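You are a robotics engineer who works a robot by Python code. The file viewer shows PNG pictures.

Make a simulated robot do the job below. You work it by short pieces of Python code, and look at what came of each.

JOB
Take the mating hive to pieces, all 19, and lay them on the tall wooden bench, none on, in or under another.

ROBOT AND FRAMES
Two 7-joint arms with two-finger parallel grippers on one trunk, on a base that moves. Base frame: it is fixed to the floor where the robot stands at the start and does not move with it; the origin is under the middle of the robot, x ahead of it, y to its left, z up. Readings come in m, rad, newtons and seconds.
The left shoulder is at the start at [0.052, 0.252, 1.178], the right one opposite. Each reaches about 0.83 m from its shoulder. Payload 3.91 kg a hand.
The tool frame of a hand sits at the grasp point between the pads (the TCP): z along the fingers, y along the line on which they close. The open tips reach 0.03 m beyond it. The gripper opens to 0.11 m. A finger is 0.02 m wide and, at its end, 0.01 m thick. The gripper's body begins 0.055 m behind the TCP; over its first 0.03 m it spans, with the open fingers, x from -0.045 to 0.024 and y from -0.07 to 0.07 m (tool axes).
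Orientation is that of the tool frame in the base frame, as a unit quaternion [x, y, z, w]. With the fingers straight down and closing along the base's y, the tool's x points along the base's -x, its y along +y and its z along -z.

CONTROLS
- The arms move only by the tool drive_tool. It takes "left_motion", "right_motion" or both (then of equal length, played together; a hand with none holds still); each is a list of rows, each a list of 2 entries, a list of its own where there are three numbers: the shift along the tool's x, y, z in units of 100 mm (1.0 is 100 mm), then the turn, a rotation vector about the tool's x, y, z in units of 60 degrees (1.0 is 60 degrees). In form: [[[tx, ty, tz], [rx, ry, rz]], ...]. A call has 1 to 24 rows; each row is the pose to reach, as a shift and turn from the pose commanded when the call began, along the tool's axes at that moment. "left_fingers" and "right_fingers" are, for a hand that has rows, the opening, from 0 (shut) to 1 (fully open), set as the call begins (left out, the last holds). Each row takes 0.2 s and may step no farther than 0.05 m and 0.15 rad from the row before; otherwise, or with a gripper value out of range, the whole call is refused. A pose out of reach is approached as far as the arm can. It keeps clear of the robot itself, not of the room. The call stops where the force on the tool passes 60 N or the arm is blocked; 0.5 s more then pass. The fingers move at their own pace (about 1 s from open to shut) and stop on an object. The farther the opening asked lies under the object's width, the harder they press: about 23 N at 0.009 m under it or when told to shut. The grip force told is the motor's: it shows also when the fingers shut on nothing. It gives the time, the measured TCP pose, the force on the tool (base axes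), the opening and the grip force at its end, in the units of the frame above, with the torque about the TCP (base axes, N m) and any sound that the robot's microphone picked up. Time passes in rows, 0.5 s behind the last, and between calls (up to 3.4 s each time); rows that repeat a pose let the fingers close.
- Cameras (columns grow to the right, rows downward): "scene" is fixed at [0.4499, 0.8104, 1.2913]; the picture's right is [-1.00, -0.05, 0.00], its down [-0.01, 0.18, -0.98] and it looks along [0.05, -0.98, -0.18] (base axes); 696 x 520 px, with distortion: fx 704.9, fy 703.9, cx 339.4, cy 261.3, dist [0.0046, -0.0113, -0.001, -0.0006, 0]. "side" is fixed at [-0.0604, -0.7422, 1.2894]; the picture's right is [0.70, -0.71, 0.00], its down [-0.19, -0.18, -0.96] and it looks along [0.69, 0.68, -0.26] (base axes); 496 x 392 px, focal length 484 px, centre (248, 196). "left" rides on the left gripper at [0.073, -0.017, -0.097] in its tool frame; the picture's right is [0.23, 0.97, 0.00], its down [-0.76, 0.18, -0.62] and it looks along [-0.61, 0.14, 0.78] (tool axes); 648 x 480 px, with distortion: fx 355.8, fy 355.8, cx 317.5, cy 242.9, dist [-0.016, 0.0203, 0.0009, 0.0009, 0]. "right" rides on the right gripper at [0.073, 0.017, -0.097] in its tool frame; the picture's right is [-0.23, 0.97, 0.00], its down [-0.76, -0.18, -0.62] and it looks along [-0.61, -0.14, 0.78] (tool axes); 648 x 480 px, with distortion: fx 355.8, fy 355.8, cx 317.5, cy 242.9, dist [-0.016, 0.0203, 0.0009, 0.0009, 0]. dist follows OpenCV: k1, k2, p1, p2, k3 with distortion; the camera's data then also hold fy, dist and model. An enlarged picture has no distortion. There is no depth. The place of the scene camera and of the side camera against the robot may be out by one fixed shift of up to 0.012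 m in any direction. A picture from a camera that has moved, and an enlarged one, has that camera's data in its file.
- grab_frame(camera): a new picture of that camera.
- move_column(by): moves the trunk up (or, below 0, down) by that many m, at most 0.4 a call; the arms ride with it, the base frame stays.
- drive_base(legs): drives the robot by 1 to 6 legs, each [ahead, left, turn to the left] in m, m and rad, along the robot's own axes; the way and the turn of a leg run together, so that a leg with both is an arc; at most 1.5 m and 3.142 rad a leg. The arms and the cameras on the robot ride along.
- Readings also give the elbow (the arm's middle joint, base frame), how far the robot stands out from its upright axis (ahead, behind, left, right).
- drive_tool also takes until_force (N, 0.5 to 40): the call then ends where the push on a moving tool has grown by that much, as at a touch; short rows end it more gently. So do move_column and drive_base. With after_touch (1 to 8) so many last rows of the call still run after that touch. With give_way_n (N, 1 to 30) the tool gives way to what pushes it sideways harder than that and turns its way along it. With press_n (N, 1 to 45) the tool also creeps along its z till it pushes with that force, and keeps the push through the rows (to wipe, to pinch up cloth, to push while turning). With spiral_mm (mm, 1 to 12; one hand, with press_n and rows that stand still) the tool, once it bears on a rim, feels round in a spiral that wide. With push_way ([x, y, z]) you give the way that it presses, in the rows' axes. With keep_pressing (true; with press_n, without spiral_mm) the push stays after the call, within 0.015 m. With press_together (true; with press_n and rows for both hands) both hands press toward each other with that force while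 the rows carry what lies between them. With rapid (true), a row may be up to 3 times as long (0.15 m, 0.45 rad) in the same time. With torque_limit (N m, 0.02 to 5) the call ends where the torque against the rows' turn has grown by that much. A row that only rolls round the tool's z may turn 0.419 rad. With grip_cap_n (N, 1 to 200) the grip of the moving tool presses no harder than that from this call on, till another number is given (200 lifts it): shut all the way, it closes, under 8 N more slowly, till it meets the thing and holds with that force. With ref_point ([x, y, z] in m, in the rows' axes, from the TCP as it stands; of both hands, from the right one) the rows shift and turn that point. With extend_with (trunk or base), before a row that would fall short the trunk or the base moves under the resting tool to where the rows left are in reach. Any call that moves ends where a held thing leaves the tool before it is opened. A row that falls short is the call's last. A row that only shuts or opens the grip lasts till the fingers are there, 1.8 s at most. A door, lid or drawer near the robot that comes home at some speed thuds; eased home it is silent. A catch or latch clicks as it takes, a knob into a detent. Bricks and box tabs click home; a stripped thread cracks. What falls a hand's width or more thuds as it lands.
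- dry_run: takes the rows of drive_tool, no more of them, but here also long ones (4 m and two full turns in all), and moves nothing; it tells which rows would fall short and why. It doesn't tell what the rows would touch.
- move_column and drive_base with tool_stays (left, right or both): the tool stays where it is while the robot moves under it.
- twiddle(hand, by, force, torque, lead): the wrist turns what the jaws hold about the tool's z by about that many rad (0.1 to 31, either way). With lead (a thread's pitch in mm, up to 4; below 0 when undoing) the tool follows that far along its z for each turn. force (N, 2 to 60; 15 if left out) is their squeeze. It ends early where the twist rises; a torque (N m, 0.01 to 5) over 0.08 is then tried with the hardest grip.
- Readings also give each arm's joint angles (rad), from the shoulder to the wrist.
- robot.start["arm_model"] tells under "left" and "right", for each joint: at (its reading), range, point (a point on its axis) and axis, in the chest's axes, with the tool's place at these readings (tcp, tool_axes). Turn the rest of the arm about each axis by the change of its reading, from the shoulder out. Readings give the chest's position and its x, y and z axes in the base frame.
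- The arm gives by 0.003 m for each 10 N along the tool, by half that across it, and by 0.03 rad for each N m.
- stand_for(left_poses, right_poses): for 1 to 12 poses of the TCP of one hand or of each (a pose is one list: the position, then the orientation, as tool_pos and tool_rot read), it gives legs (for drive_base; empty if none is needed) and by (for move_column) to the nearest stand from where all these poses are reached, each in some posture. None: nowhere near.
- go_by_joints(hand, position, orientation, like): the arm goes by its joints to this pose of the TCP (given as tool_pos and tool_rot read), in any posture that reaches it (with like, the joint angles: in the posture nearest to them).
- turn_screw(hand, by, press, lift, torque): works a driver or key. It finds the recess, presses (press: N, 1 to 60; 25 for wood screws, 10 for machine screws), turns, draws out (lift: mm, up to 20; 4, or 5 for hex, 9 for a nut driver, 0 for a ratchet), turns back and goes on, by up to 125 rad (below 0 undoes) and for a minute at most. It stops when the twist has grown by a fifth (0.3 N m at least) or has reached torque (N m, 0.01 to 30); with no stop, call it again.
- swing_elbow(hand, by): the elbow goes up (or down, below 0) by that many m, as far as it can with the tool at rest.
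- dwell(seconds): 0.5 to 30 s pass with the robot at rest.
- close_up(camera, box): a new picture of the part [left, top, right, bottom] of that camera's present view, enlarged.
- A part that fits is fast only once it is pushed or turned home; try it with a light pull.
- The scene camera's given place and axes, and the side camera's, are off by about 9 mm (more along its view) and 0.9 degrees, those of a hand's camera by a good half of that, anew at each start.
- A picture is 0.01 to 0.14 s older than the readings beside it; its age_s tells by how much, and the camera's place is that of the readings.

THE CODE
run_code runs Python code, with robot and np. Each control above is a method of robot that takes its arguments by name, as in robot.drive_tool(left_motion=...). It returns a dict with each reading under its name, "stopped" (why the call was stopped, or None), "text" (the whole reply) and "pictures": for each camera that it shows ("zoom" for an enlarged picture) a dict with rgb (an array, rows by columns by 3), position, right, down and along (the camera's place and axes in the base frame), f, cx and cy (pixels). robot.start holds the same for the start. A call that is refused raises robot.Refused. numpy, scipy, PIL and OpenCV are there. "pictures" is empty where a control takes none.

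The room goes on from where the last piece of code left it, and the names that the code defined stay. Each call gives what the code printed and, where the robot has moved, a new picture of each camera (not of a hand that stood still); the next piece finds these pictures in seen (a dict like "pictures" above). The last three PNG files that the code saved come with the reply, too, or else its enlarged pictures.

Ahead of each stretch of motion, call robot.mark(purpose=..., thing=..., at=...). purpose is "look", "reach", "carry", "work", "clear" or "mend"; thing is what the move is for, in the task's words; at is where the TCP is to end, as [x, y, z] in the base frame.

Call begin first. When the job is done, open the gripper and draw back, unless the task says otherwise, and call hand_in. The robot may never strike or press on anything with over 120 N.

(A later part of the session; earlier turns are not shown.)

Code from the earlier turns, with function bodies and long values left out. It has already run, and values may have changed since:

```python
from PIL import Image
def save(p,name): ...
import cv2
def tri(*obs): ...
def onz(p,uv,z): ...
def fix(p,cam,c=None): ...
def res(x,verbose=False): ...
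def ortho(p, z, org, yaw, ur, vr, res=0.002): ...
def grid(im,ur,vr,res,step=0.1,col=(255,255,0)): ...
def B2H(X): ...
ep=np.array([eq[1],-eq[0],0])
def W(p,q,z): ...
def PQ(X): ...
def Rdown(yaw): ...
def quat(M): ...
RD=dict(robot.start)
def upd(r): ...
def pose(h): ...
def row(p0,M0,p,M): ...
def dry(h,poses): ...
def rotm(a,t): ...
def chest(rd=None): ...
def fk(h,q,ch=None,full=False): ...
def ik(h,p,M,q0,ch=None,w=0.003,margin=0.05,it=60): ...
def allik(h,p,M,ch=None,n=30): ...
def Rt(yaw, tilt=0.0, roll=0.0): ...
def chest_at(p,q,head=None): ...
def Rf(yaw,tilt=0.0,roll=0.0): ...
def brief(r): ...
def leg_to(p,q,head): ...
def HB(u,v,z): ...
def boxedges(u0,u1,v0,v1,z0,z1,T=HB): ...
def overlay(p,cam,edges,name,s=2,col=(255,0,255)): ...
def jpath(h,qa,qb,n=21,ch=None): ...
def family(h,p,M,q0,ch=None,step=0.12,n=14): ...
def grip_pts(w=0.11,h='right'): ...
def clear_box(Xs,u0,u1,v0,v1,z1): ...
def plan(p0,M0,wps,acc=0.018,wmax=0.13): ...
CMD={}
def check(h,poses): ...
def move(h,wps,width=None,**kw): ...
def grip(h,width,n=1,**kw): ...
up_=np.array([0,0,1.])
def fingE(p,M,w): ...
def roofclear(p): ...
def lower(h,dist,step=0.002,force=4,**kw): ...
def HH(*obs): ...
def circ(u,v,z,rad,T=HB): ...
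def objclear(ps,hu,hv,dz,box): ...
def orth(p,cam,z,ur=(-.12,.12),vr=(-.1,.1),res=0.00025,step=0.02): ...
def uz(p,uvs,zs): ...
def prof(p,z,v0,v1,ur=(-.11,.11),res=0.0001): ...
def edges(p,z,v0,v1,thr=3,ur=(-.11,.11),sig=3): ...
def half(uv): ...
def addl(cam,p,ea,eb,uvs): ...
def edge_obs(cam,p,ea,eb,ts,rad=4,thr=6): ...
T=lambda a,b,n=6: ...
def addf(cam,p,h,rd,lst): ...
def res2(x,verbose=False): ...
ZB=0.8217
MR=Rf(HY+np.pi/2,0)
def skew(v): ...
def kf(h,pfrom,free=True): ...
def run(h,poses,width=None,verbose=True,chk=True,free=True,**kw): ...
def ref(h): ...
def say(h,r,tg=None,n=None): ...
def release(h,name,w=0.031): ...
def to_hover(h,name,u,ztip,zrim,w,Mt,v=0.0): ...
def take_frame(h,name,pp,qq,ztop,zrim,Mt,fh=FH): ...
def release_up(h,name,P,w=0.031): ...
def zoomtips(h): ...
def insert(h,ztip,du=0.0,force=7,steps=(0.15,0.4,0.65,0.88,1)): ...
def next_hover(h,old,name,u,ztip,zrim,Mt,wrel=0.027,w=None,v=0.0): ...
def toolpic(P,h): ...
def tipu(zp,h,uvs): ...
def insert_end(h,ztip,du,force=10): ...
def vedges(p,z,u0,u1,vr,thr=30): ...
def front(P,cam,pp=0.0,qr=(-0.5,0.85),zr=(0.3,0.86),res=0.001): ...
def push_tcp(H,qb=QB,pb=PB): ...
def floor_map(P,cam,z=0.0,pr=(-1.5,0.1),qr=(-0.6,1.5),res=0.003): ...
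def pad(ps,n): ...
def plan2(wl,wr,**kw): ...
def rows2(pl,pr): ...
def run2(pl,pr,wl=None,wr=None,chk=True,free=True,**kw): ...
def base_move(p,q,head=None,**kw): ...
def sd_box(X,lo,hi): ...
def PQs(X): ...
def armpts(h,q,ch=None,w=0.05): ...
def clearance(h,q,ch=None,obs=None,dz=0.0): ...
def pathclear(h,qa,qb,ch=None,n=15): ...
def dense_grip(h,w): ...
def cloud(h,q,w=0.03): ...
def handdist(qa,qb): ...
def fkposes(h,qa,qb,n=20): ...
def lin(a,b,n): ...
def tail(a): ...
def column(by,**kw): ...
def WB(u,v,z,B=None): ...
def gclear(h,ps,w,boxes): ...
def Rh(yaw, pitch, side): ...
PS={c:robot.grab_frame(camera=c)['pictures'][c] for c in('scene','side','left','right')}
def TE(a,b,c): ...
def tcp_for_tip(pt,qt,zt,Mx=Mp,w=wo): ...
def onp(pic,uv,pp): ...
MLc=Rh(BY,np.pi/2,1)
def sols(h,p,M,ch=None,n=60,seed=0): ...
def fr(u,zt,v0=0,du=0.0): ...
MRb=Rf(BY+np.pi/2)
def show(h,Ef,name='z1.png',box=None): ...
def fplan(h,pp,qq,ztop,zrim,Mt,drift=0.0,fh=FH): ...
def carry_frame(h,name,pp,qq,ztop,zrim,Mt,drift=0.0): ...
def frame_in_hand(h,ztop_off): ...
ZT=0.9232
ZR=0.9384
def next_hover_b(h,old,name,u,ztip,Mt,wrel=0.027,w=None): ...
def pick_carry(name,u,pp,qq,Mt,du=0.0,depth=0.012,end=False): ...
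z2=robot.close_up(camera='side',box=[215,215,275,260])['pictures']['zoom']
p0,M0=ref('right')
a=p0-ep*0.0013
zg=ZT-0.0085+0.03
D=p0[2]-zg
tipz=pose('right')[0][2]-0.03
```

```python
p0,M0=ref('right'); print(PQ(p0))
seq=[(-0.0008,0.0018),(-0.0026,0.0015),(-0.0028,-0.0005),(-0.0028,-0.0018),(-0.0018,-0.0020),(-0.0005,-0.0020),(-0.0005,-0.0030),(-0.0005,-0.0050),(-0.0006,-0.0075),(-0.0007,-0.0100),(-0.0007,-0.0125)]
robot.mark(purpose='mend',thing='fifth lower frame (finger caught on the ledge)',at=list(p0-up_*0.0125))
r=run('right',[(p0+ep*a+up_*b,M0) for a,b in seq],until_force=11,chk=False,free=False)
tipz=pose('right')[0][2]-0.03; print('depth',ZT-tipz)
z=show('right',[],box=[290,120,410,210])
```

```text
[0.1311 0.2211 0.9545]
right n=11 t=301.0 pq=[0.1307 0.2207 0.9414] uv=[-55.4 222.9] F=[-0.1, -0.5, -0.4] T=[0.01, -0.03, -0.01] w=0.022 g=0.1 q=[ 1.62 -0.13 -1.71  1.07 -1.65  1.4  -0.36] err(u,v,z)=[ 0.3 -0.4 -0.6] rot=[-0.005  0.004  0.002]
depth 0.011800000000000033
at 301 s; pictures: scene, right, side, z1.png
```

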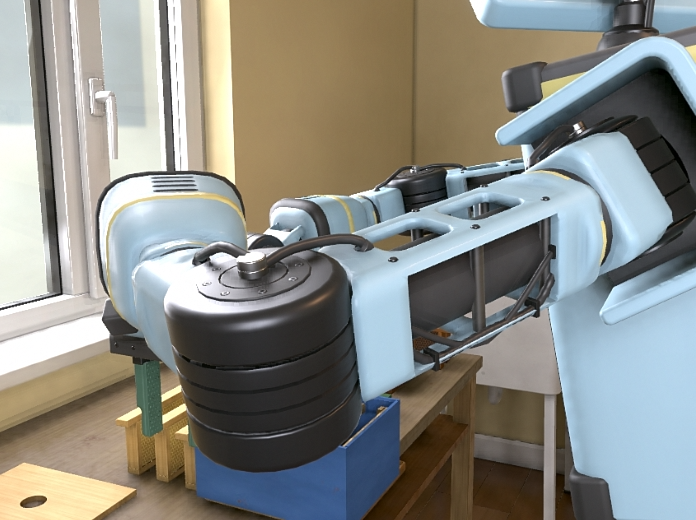

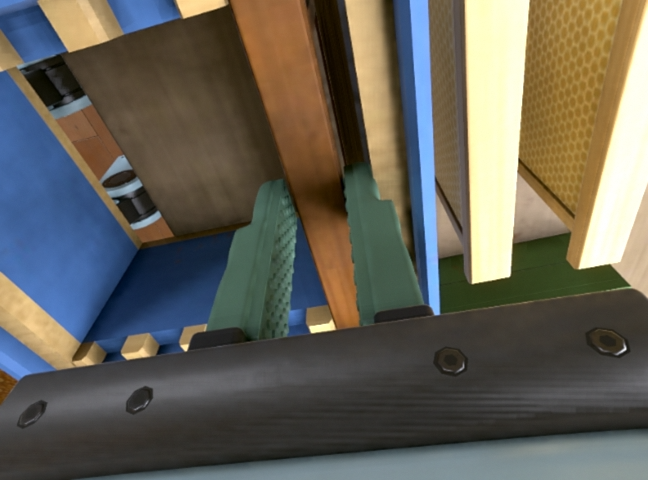

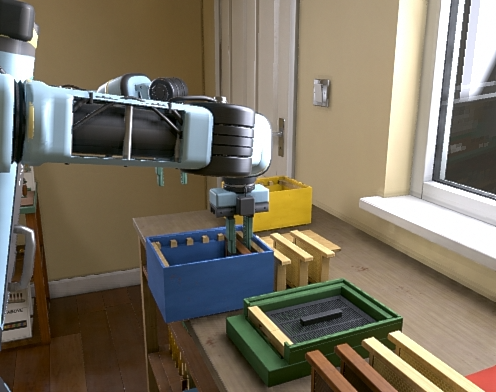

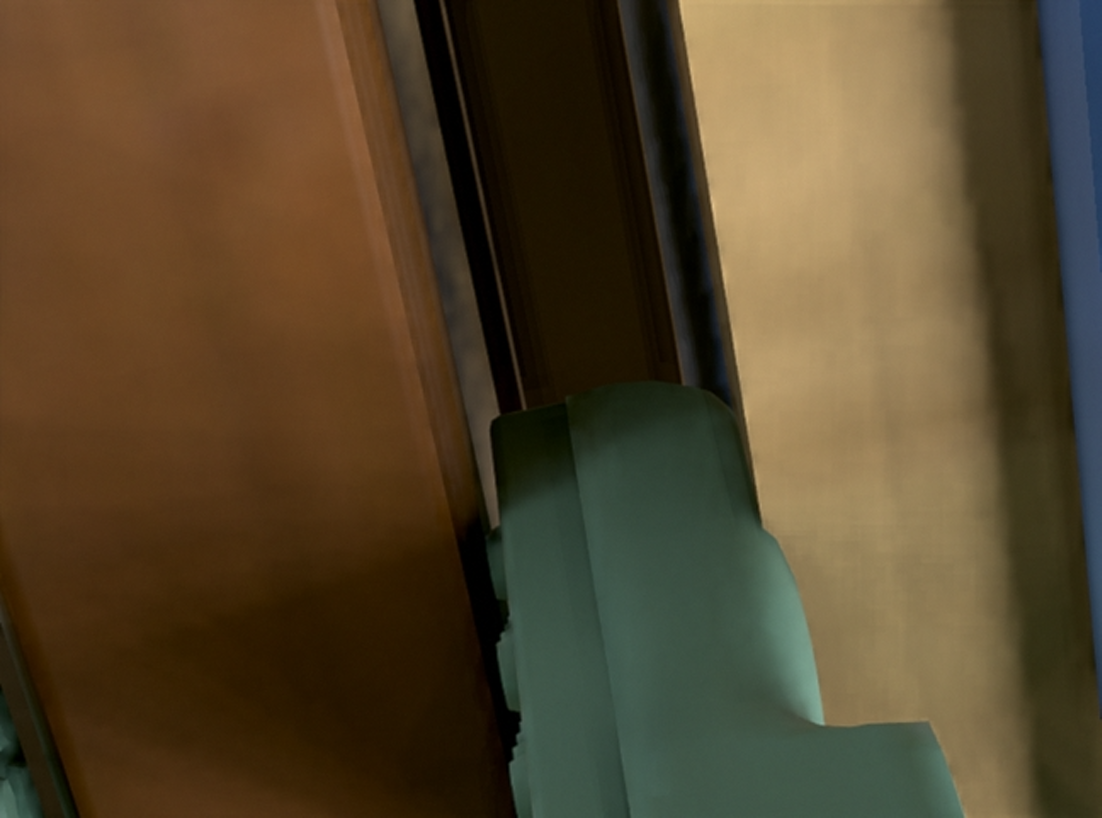

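```python
robot.mark(purpose='reach',thing='fifth lower frame',at=list(ref('right')[0]))
r=grip('right',0.0)
if 0.016<r['right_width']<0.0215:
    off=pose('right')[0][2]-ZT
    r=carry_frame('right','fifth lower frame',0.051,-0.225,ZT,ZR,MRb,drift=0.0005)
    if r is not None: show('right',frame_in_hand('right',off),box=[190,0,460,200])
```

```text
right n=1 t=301.6 pq=[0.1311 0.2217 0.9426] uv=[-54.9 223.8] F=[0.5, -0.2, 0.6] T=[0.06, -0.01, 0.04] w=0.019 g=23.0 q=[ 1.62 -0.13 -1.71  1.07 -1.65  1.4  -0.36] err(u,v,z)=[0.7 0.5 0.6] rot=[-0.005  0.004  0.002] | right_mean force: [-0.04, -0.19, 0.31]
right n=20 t=306.1 pq=[ 0.0515 -0.2253  0.9319] uv=[-155.6 -218.9] F=[-0.1, -0.6, -0.6] T=[-0.01, -0.01, 0.05] w=0.019 g=23.0 q=[ 1.57  1.18 -1.7   1.95 -1.77  1.31 -0.77] err(u,v,z)=[ 0.5 -0.3  0.4] rot=[-0.002 -0.001 -0.001]
right n=6 t=307.4 pq=[ 0.051  -0.2246  0.9284] uv=[-156.1 -218.2] F=[0.6, 0.5, 0.3] T=[-0.05, 0.04, 0.04] w=0.019 g=22.4 q=[ 1.56  1.17 -1.7   1.95 -1.78  1.3  -0.76] err(u,v,z)=[-0.2  0.4  5.7] rot=[-0.003  0.001 -0.001] STOP: stopped in row 4 (right hand): the force on the tool changed by as much as was asked; the 
foot z at stop 0.8226
at 307 s; pictures: scene, right, side, z1.png
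```

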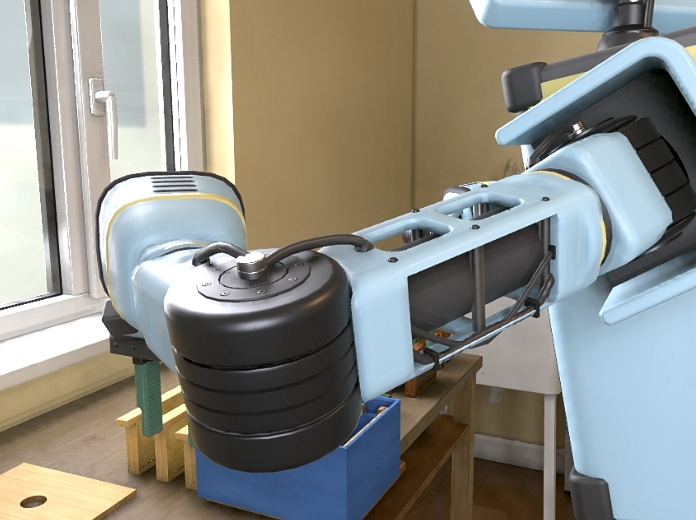

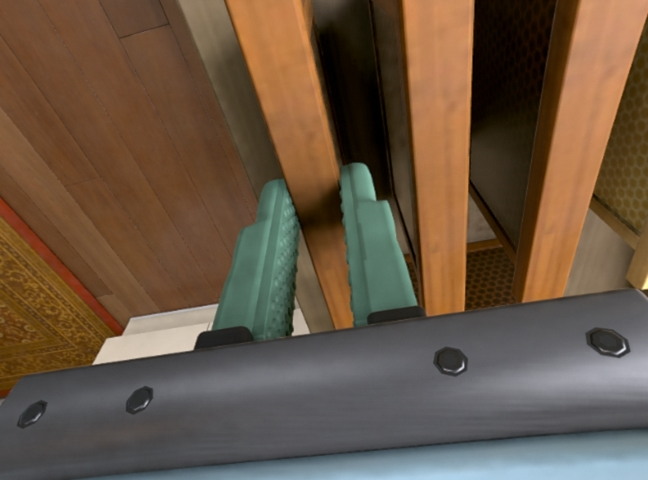

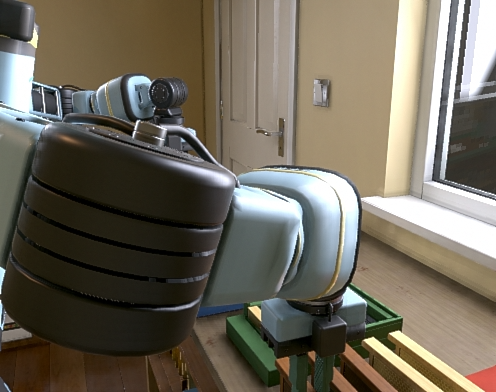

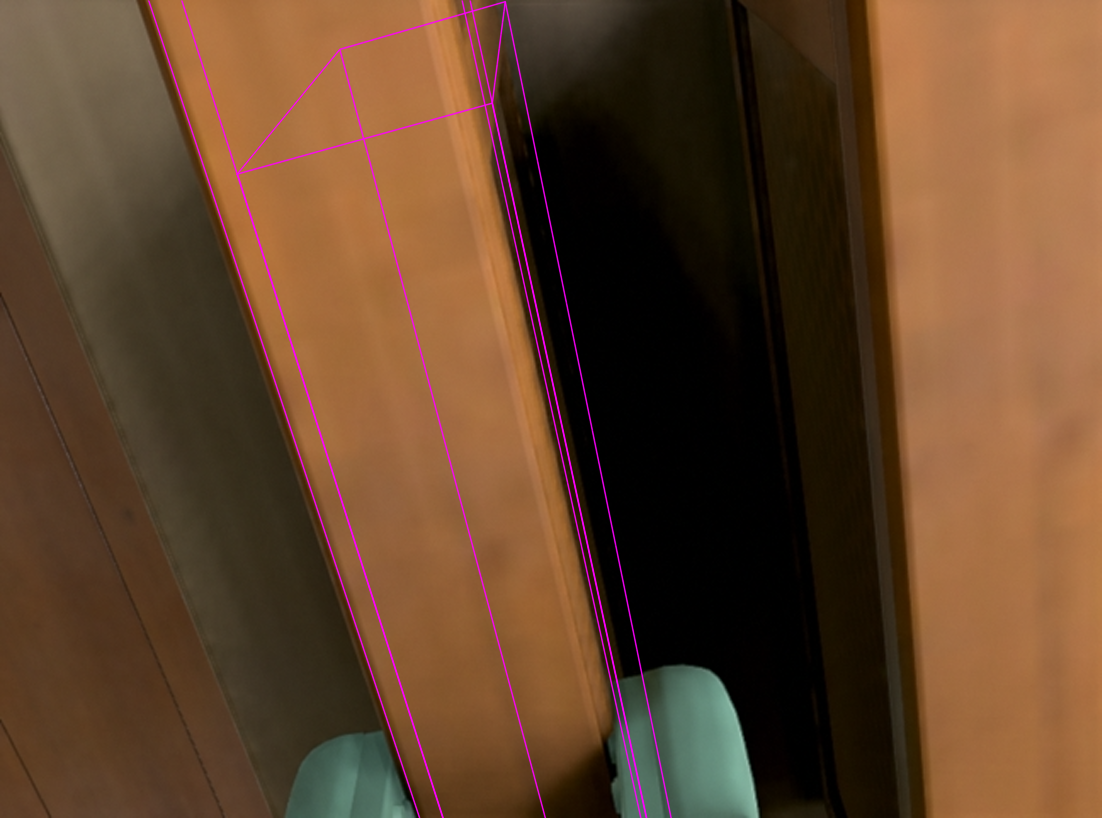

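```python
pr=PS['right']; 
im=cv2.resize(np.asarray(pr['rgb'])[0:190,190:520].astype(np.uint8),None,fx=4,fy=4,interpolation=cv2.INTER_CUBIC); Image.fromarray(im).save('a.png')
zs=robot.close_up(camera='side',box=[215,270,415,392])['pictures']['zoom']
im=cv2.resize(np.asarray(PS['side']['rgb'])[268:392,215:415].astype(np.uint8),None,fx=6,fy=6,interpolation=cv2.INTER_CUBIC); Image.fromarray(im).save('b.png')
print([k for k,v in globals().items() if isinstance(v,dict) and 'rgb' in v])
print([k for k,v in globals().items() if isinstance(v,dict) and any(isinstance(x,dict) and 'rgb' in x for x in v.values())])
```

```text
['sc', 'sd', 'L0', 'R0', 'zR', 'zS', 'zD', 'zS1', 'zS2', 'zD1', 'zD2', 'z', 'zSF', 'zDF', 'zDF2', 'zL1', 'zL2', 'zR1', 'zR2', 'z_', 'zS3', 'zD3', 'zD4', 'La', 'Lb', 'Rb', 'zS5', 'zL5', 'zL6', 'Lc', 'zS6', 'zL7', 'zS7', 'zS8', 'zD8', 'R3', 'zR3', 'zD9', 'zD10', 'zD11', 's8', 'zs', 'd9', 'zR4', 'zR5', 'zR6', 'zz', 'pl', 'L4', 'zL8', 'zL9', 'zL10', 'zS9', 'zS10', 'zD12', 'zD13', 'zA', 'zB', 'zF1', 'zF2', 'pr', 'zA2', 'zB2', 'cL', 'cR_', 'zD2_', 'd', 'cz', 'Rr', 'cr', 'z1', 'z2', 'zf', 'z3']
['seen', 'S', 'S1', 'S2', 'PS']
at 307 s; pictures: a.png, b.png
```

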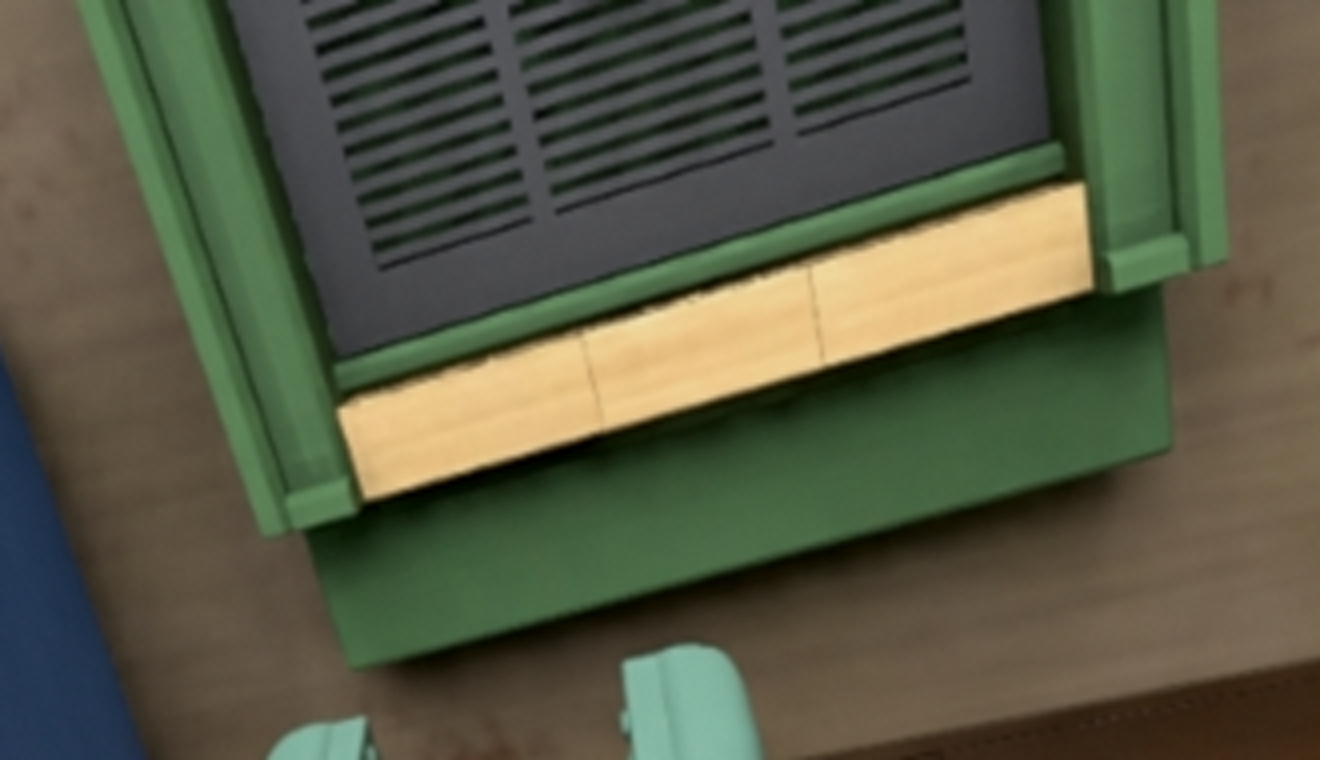

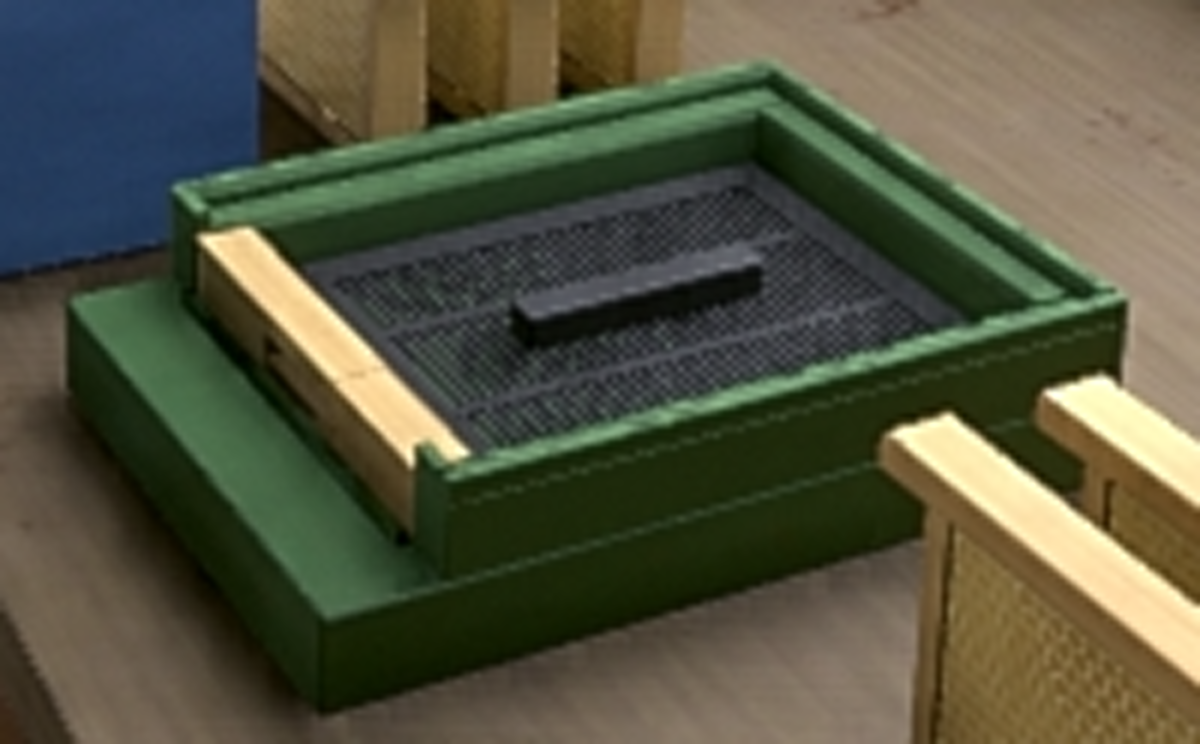

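```python
fr_=fix(PS['right'],'right'); fs_=fix(PS['side'],'side')
cr=lambda X,Y:(190+(X+.5)/4-.5,(Y+.5)/4-.5); cs=lambda X,Y:(215+(X+.5)/6-.5,268+(Y+.5)/6-.5)
def H3(X): return np.r_[B2H(X)[:2],X[2]].round(4)
for nm,a,b in(('block near-left',(363,500),(198,237)),('block far-left',(337,407),(247,227)),('slab near-left',(352,668),(68,300)),('slab near-right',(1172,450),(322,622)),('rim near-right',(1228,260),(447,482)),('rim near-left',(263,535),(172,187))):
    X,e=tri((fr_,cr(*a)),(fs_,cs(*b))); print(nm,H3(X),e)
for zt in(0.872,):
    print('block',[H3(onz(fr_,cr(*a),zt)) for a in((337,407),(1083,183),(363,500),(1095,290))])
for zt in(0.853,0.855):
    print('mesh',zt,[H3(onz(fr_,cr(*a),zt)) for a in((337,357),(1050,140))],H3(onz(fs_,cs(755,165),zt)))
    print('  bar foot',[H3(onz(fs_,cs(*a),zt)) for a in((527,345),(762,287))])
for zt in(0.862,0.864,0.866,0.868):
    print('bar top',zt,[H3(onz(fs_,cs(*a),zt)) for a in((510,301),(742,245),(762,262),(525,320))])
print('lip',[H3(onz(fr_,cr(*a),0.856)) for a in((335,365),(338,392),(1062,142),(1066,168))])
```

```text
block near-left [-0.107   0.0656  0.8731] [0.0009, 0.0009]
block far-left [-0.0908  0.0652  0.8729] [0.0013, 0.0013]
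slab near-left [-0.1414  0.0829  0.8516] [0.0008, 0.0008]
slab near-right [-0.1423 -0.0846  0.8506] [0.0007, 0.0007]
rim near-right [-0.1081 -0.0851  0.8808] [0.001, 0.001]
rim near-left [-0.1071  0.084   0.8806] [0.0009, 0.0009]
block [array([-0.0897,  0.0647,  0.872 ]), array([-0.0902, -0.0668,  0.872 ]), array([-0.1064,  0.0653,  0.872 ]), array([-0.107 , -0.0672,  0.872 ])]
mesh 0.853 [array([-0.0822,  0.0654,  0.853 ]), array([-0.083 , -0.0675,  0.853 ])] [0.092  0.0692 0.853 ]
  bar foot [array([-0.0326,  0.0035,  0.853 ]), array([0.0482, 0.0031, 0.853 ])]
mesh 0.855 [array([-0.0822,  0.065 ,  0.855 ]), array([-0.083, -0.067,  0.855])] [0.0896 0.066  0.855 ]
  bar foot [array([-0.0344,  0.0006,  0.855 ]), array([0.046 , 0.0002, 0.855 ])]
bar top 0.862 [array([-0.0327,  0.0134,  0.862 ]), array([0.0475, 0.0132, 0.862 ]), array([0.047 , 0.0022, 0.862 ]), array([-0.0342,  0.0024,  0.862 ])]
bar top 0.864 [array([-0.0346,  0.0104,  0.864 ]), array([0.0453, 0.0102, 0.864 ]), array([ 0.0447, -0.0008,  0.864 ]), array([-0.0361, -0.0006,  0.864 ])]
bar top 0.866 [array([-0.0364,  0.0073,  0.866 ]), array([0.0431, 0.0072, 0.866 ]), array([ 0.0425, -0.0037,  0.866 ]), array([-0.0379, -0.0036,  0.866 ])]
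bar top 0.868 [array([-0.0383,  0.0043,  0.868 ]), array([0.0408, 0.0042, 0.868 ]), array([ 0.0403, -0.0067,  0.868 ]), array([-0.0398, -0.0065,  0.868 ])]
lip [array([-0.0834,  0.0656,  0.856 ]), array([-0.0881,  0.0667,  0.856 ]), array([-0.0838, -0.0686,  0.856 ]), array([-0.088 , -0.0689,  0.856 ])]
at 307 s; pictures: none, as the robot has not moved
```

```python
z=PS['side']
Et=boxedges(0.021,0.2364,0.695-0.0844,0.695+0.0844,ZB,ZB,T=W)+boxedges(0.26,0.476,0.54,0.71,ZB+0.007,0.9384,T=W)+[(W(0.002,0.804,ZB),W(0.59,0.804,ZB)),(W(0.002,0.804,ZB),W(0.002,0.3,ZB))]
zl=robot.grab_frame(camera='left')['pictures']['left']
overlay(zl,'left',Et+boxedges(0.018,0.218,0.42,0.5755,ZB+0.0045,ZB+0.0045,T=W)+boxedges(-0.1077,0.1077,-0.0844,0.0844,0.9384,0.9384,T=WB),'c.png',s=1.6)
im=overlay(z,'side',Et,'b.png',s=6); Image.fromarray(im[160*6:260*6,120*6:330*6]).save('b.png')
```

```text
at 307 s; pictures: c.png, b.png
```

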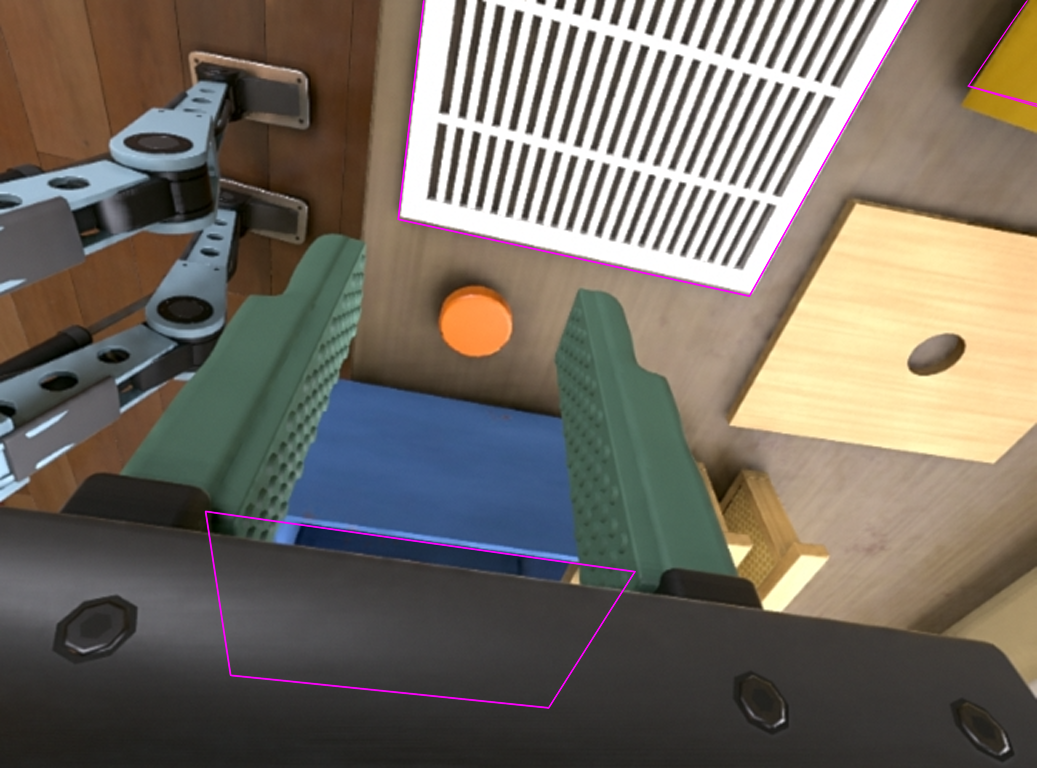

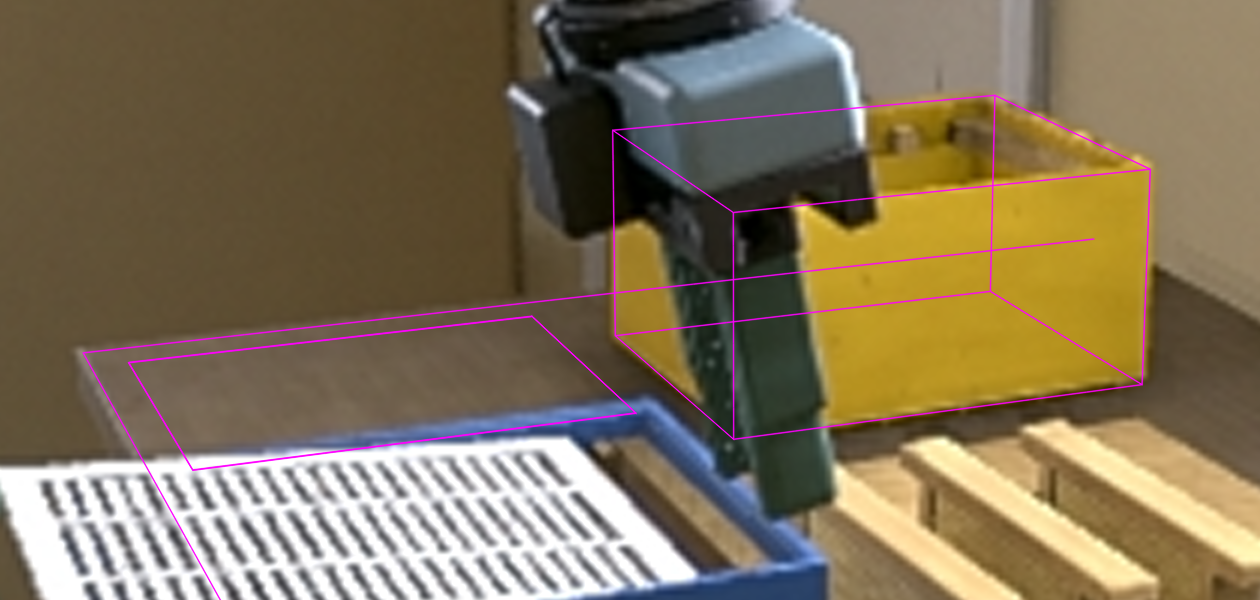

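```python
p0,M0=ref('right'); robot.mark(purpose='clear',thing='fifth lower frame',at=list(p0+up_*0.035))
Pb_=HB(-0.0984,-0.001,0.8728+0.006+0.03); a=p0.copy(); a[2]=0.985; b=Pb_.copy(); b[2]=0.975
wr=[(p0+up_*0.03,M0,0.018,(0.004,0.02)),(a,M0,0.04,(0.02,0.05)),(b,MR,0.045,(0.04,0.04)),(Pb_,MR,0.016)]
Pl_=WB(-0.0986,0,ZR-0.04); pl0,Ml0=ref('left'); c=Pl_.copy(); c[2]=1.01
wl=[(c,MLc,0.045,(0.04,0.035)),(Pl_,MLc,0.018)]
pl,pr=plan2(wl,wr); print(len(pl))
for (x,_),(y,_) in zip(pl,pr): print(PQ(x).round(3),PQ(y).round(3))
print(robot.dry_run(**rows2(pl,pr))['text'])
```

```text
14
[0.051 0.468 1.028] [ 0.051 -0.225  0.938]
[0.042 0.443 1.026] [ 0.051 -0.225  0.952]
[0.029 0.405 1.024] [ 0.052 -0.22   0.97 ]
[0.015 0.365 1.021] [ 0.056 -0.202  0.981]
[0.002 0.326 1.018] [ 0.063 -0.172  0.983]
[-0.012  0.286  1.015] [ 0.07  -0.138  0.981]
[-0.024  0.25   1.012] [ 0.078 -0.102  0.979]
[-0.033  0.226  0.996] [ 0.085 -0.066  0.978]
[-0.035  0.221  0.976] [ 0.092 -0.035  0.974]
[-0.035  0.221  0.959] [ 0.096 -0.015  0.961]
[-0.035  0.221  0.942] [ 0.098 -0.006  0.945]
[-0.035  0.221  0.926] [ 0.098 -0.005  0.93 ]
[-0.035  0.221  0.909] [ 0.098 -0.005  0.918]
[-0.035  0.221  0.898] [ 0.098 -0.005  0.909]
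every row is in reach
at 307 s; pictures: scene, side
```

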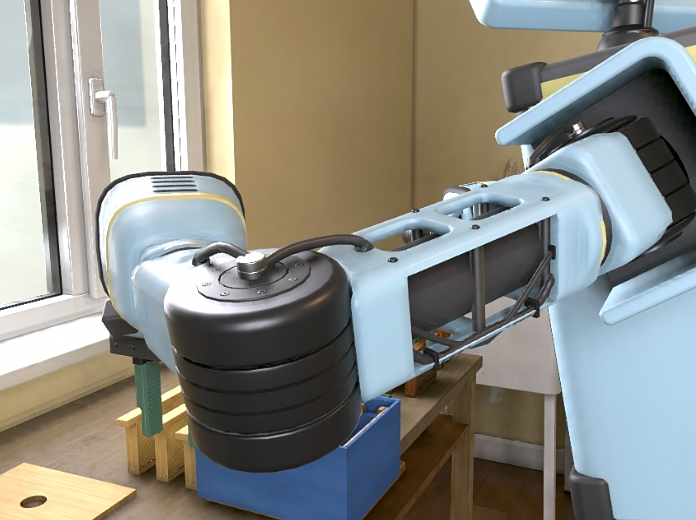

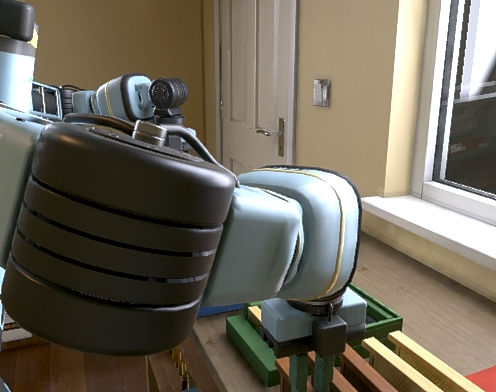

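```python
grip('right',0.031,verbose=False)
robot.mark(purpose='reach',thing='blue box (left hand), entrance block (right hand)',at=list(Pl_))
r=run2(pl,pr)
Eb=boxedges(-0.1067,-0.090,-0.0668,0.065,0.8728,0.8728)
z=show('right',Eb,'z1.png',box=[150,0,500,260]); z=show('left',boxedges(-0.1077,0.1077,-0.0844,0.0844,ZR,ZR,T=WB),'z2.png',box=[100,30,540,356])
```

```text
left n=14 t=311.2 pq=[-0.034   0.2207  0.9002] uv=[-219.8  230.7] F=[-0.2, 0.5, 0.2] T=[0.01, 0.04, 0.03] w=0.0462 g=0.0 q=[ 1.27  0.55 -1.56  2.13  1.08 -1.58  0.01] err(u,v,z)=[ 0.6 -0.3  1.8] rot=[ 0.     0.    -0.004]
right n=14 t=311.2 pq=[ 0.0971 -0.0057  0.9092] uv=[-99.6  -1.7] F=[-0.9, -0.6, -0.1] T=[-0.01, 0.0, 0.01] w=0.0313 g=0.2 q=[ 1.53  0.56 -1.68  1.73 -1.82  1.36 -0.42] err(u,v,z)=[-1.2 -0.7  0.4] rot=[0.    0.    0.002]
at 311 s; pictures: scene, right, left, side, z1.png, z2.png
```

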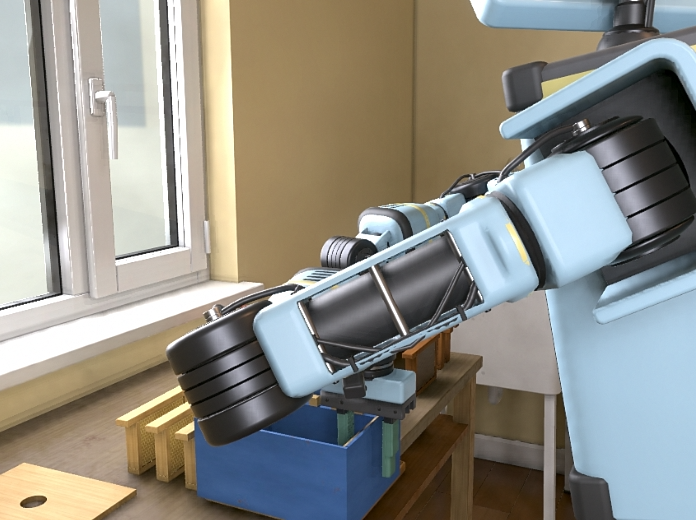

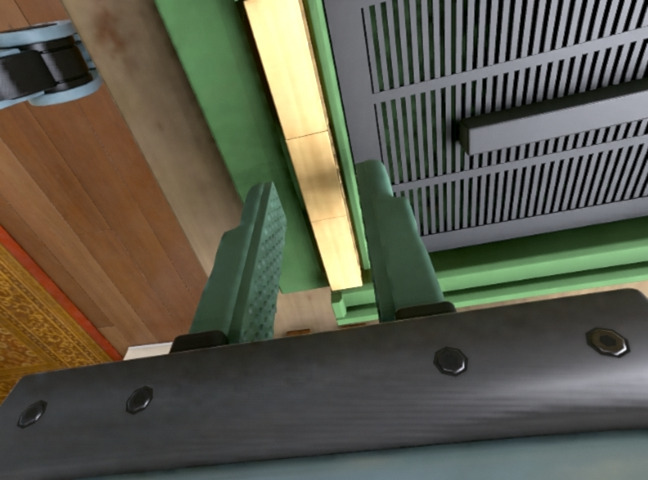

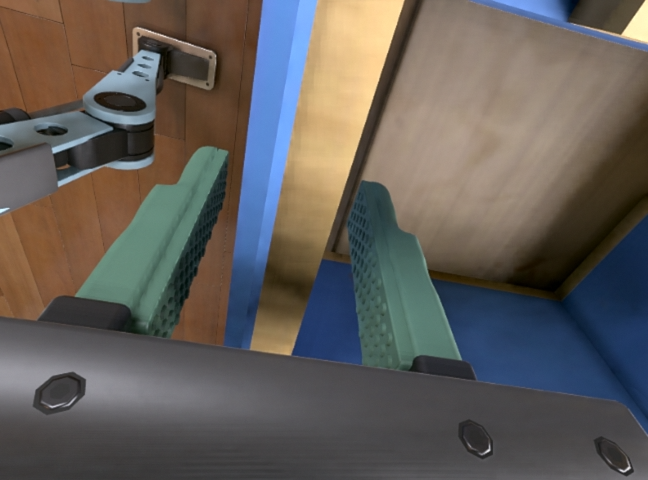

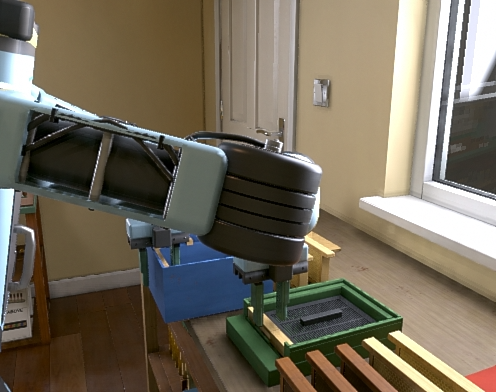

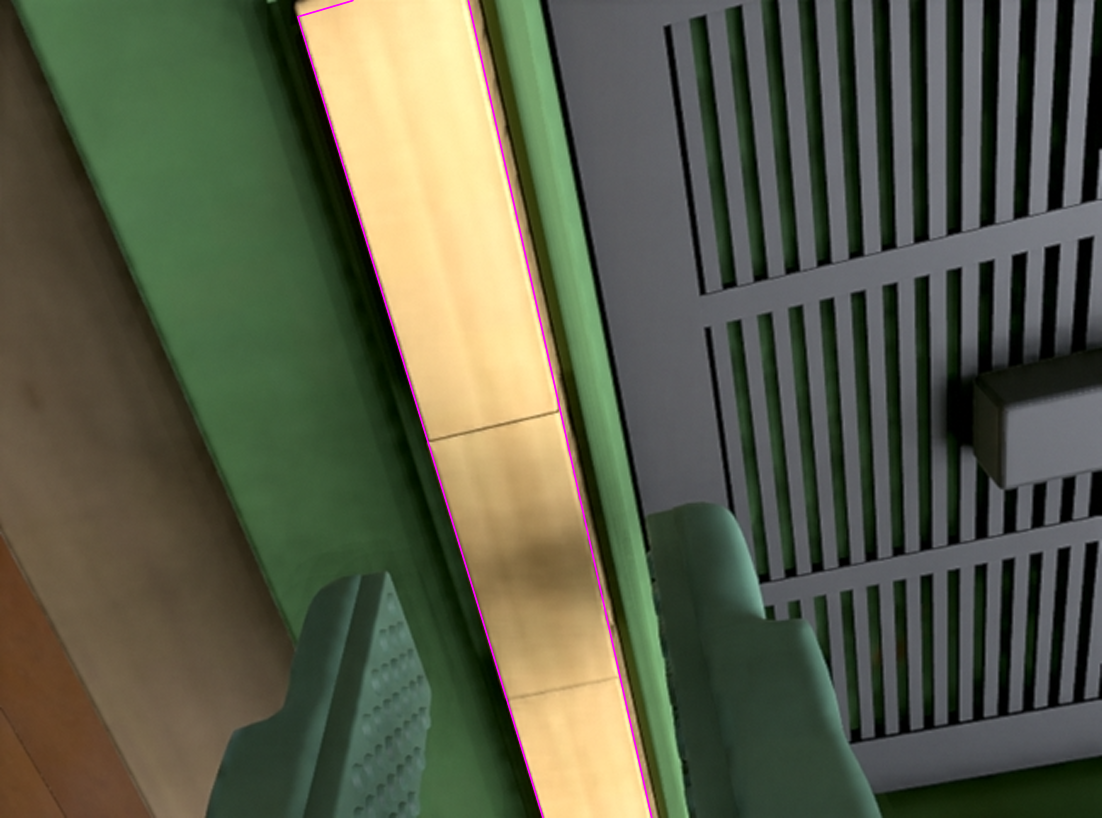

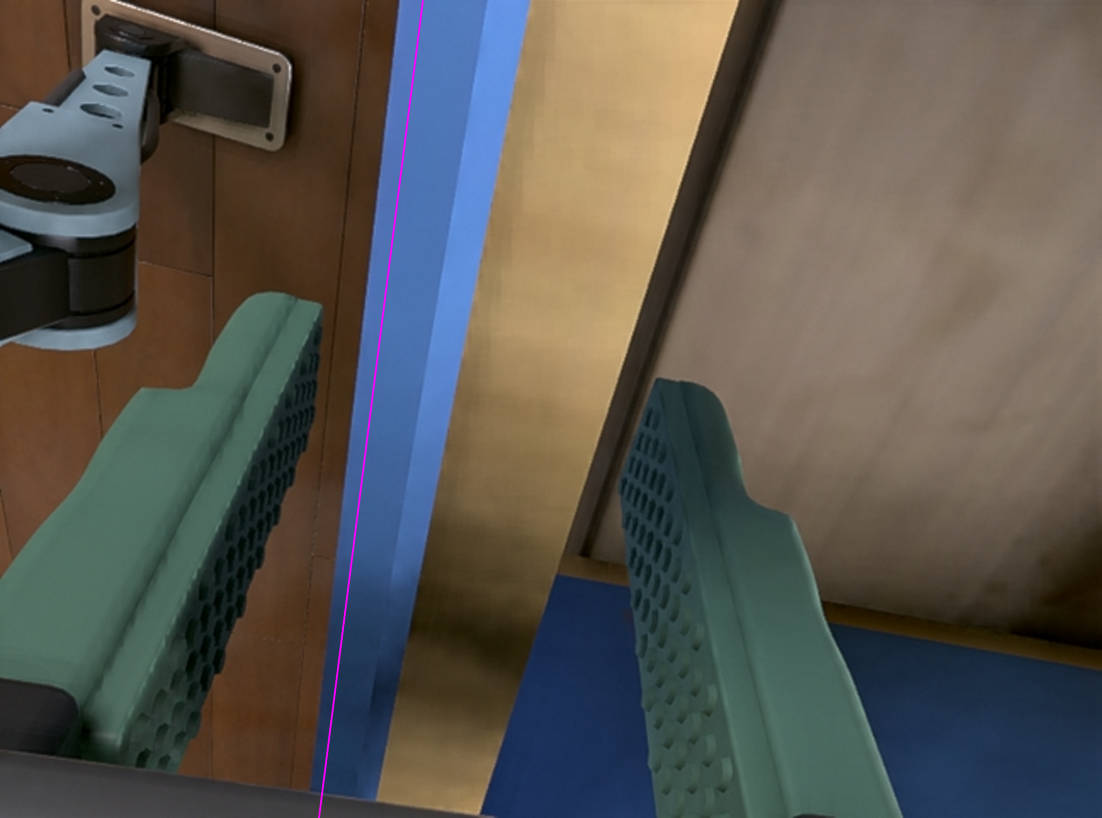

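```python
pl0,Ml0=ref('left'); pr0,Mr0=ref('right'); Pg=pr0.copy(); Pg[2]=0.8595+0.03
robot.mark(purpose='reach',thing='blue box (left hand), entrance block (right hand)',at=list(Pg))
ts=(0.15,0.4,0.65,0.88,1)
r=run2([(pl0,Ml0)]*5,[(pr0+(Pg-pr0)*t,Mr0) for t in ts],wl=0.0,chk=False,free=False)
if not r['stopped'] and 0.014<r['left_width']<0.021:
    p0,M0=ref('left'); zt=ZB+0.0767
    Pp=W(0.029,0.695,zt)
    robot.mark(purpose='carry',thing='blue box',at=list(Pp))
    r=move('left',[(p0+up_*0.015-ep*0.003,M0,0.008,0.005),(p0+up_*0.05-ep*0.006,M0,0.02)])
```

```text
left n=5 t=312.6 pq=[-0.0344  0.2206  0.9002] uv=[-220.2  230.6] F=[-0.3, -0.7, 0.6] T=[0.0, -0.01, 0.02] w=0.0178 g=22.4 q=[ 1.27  0.55 -1.56  2.13  1.08 -1.58  0.01] err(u,v,z)=[ 0.1 -0.2  0.8] rot=[-0.002  0.     0.003]
right n=5 t=312.6 pq=[ 0.099  -0.0045  0.89  ] uv=[-97.7  -0.6] F=[-0.3, -0.3, -0.6] T=[0.0, -0.03, 0.03] w=0.0313 g=0.0 q=[ 1.5   0.55 -1.7   1.7  -1.84  1.34 -0.43] err(u,v,z)=[1.1 0.5 0.5] rot=[-0.001 -0.003 -0.001]
left n=5 t=314.3 pq=[-0.0411  0.2217  0.9495] uv=[-226.9  232. ] F=[-0.1, 0.4, -6.1] T=[0.26, 0.54, -0.01] w=0.0178 g=23.3 q=[ 1.34  0.55 -1.48  2.21  1.19 -1.68  0.06] err(u,v,z)=[-0.6  0.8  0.1] rot=[0.006 0.006 0.006]
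at 314 s; pictures: scene, right, left, side
```

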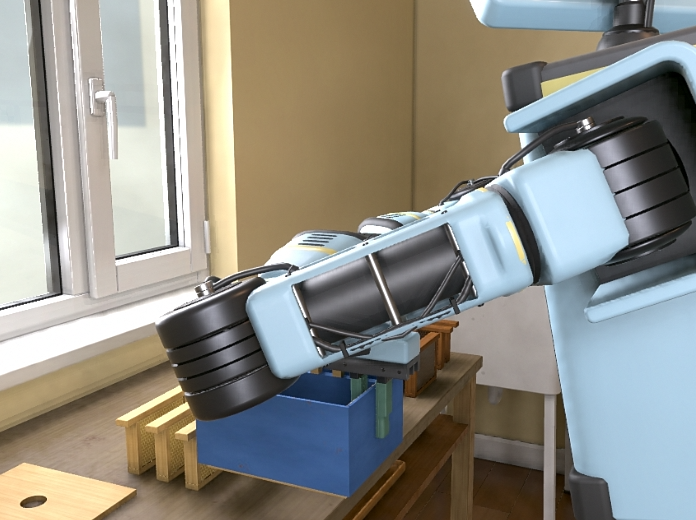

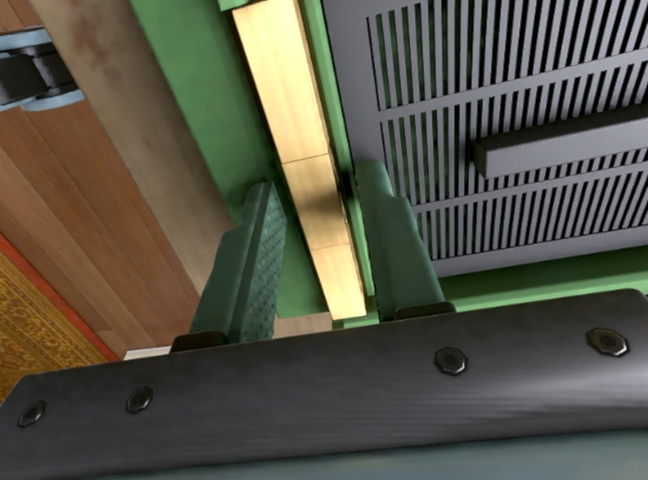

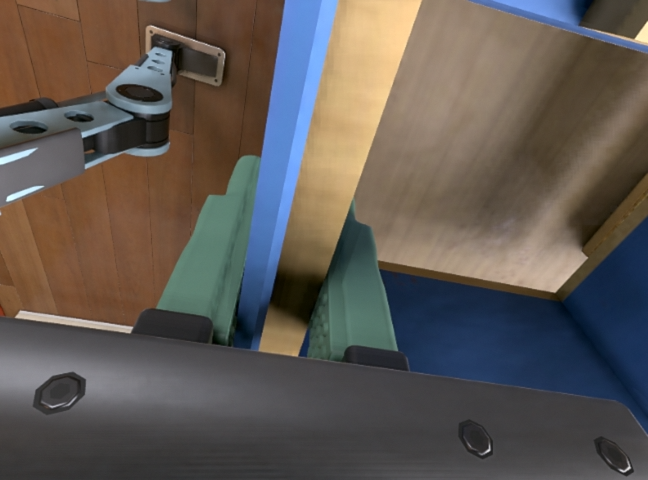

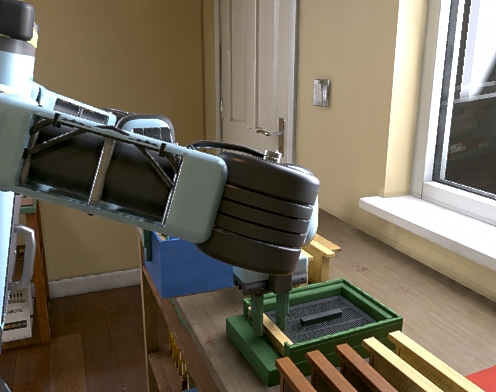

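```python
p0,M0=ref('left'); zt=ZB+0.0775
Pp=W(0.029,0.695,zt)
robot.mark(purpose='carry',thing='blue box',at=list(Pp))
ps=plan(p0,M0,[(W(-0.035,0.41,p0[2]+0.003),MLc,0.035,0.05),(W(0.029,0.695,p0[2]-0.008),MLc,0.035,(0.03,0.02)),(Pp+up_*0.008,MLc,0.014)],acc=0.009)
for p,M in ps: print(PQ(p).round(3))
r=run('left',ps)
if not r['stopped']: r=lower('left',0.013,0.0015,6.5)
print(PQ(RD['left_elbow']))
```

```text
[-0.04   0.229  0.95 ]
[-0.04   0.246  0.95 ]
[-0.039  0.272  0.95 ]
[-0.038  0.306  0.951]
[-0.037  0.341  0.951]
[-0.036  0.375  0.952]
[-0.033  0.41   0.952]
[-0.027  0.444  0.951]
[-0.02   0.478  0.95 ]
[-0.012  0.511  0.949]
[-0.005  0.545  0.947]
[0.003 0.579 0.946]
[0.01  0.613 0.945]
[0.018 0.646 0.943]
[0.025 0.677 0.941]
[0.029 0.694 0.929]
[0.029 0.695 0.915]
[0.029 0.695 0.907]
left n=18 t=318.8 pq=[0.0293 0.6933 0.906 ] uv=[-134.2  699.8] F=[0.6, 0.5, -6.1] T=[0.24, 0.59, 0.01] w=0.0178 g=23.0 q=[ 1.19  1.45 -1.36  1.6   1.49 -1.2  -1.4 ] err(u,v,z)=[ 0.2 -1.7 -1.2] rot=[ 0.003 -0.001  0.006]
left n=9 t=321.0 pq=[0.0262 0.6945 0.9012] uv=[-137.2  701.1] F=[1.1, -0.2, -4.6] T=[0.19, 0.57, 0.01] w=0.0178 g=22.9 q=[ 1.22  1.44 -1.41  1.59  1.49 -1.18 -1.41] err(u,v,z)=[-2.8 -0.4  7. ] rot=[-0.002 -0.001  0.006] STOP: stopped in row 9 (left hand): the force on the tool changed by as much as was asked; the c
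[-0.2585  0.7083  1.213 ]
at 321 s; pictures: scene, left, side
```

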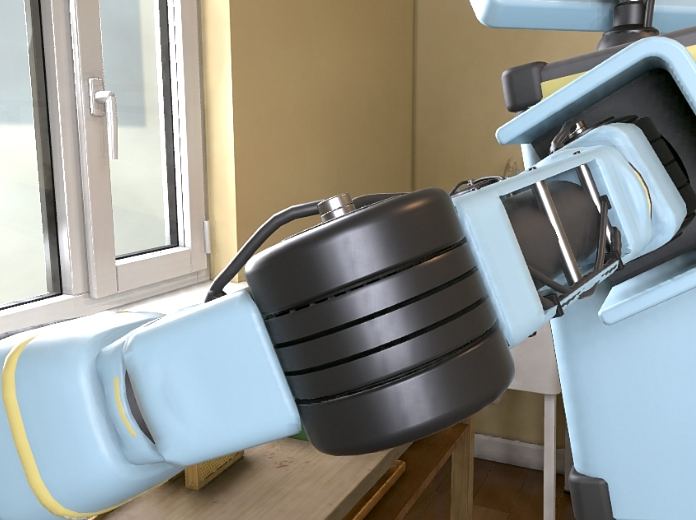

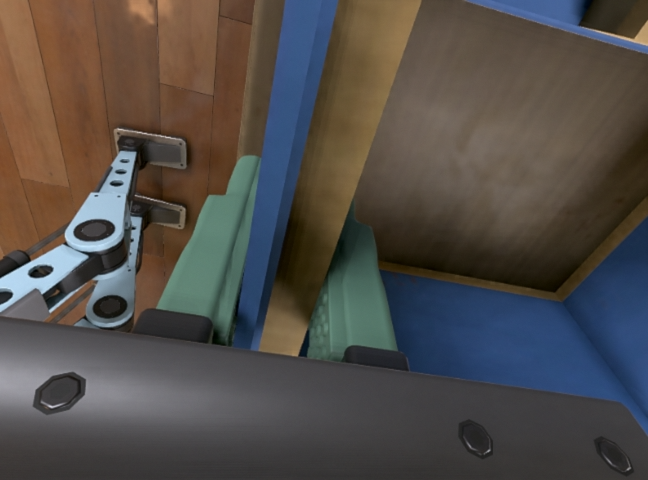

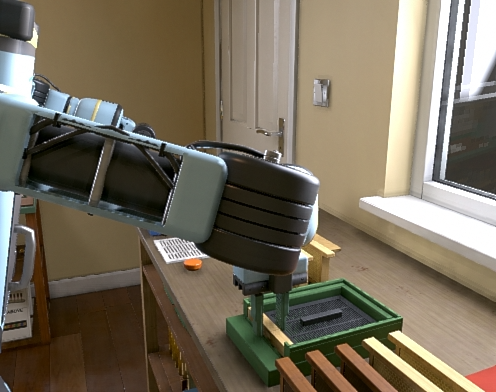

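```python
print(PQ(pose('right')[0]),PQ(CMD['right'][0]),PQ(CMD['left'][0]))
p,M=pose('left'); pc,Mc=CMD['left']; p0=p.copy(); CMD['left']=(p0,Mc)
r=run('left',[(p0-up_*d,Mc) for d in(0.001,0.002,0.002)],chk=False,free=False)
```

```text
[ 0.0982 -0.0051  0.8902] [ 0.0979 -0.0051  0.8895] [0.029  0.695  0.9012]
left n=3 t=321.7 pq=[0.0266 0.6943 0.9012] uv=[-136.8  700.9] F=[-1.2, 0.4, -1.0] T=[0.13, 0.67, -0.04] w=0.0178 g=23.1 q=[ 1.22  1.44 -1.41  1.58  1.49 -1.18 -1.41] err(u,v,z)=[ 0.4 -0.2  2. ] rot=[-0.002 -0.001  0.004]
at 322 s; pictures: scene, side
```

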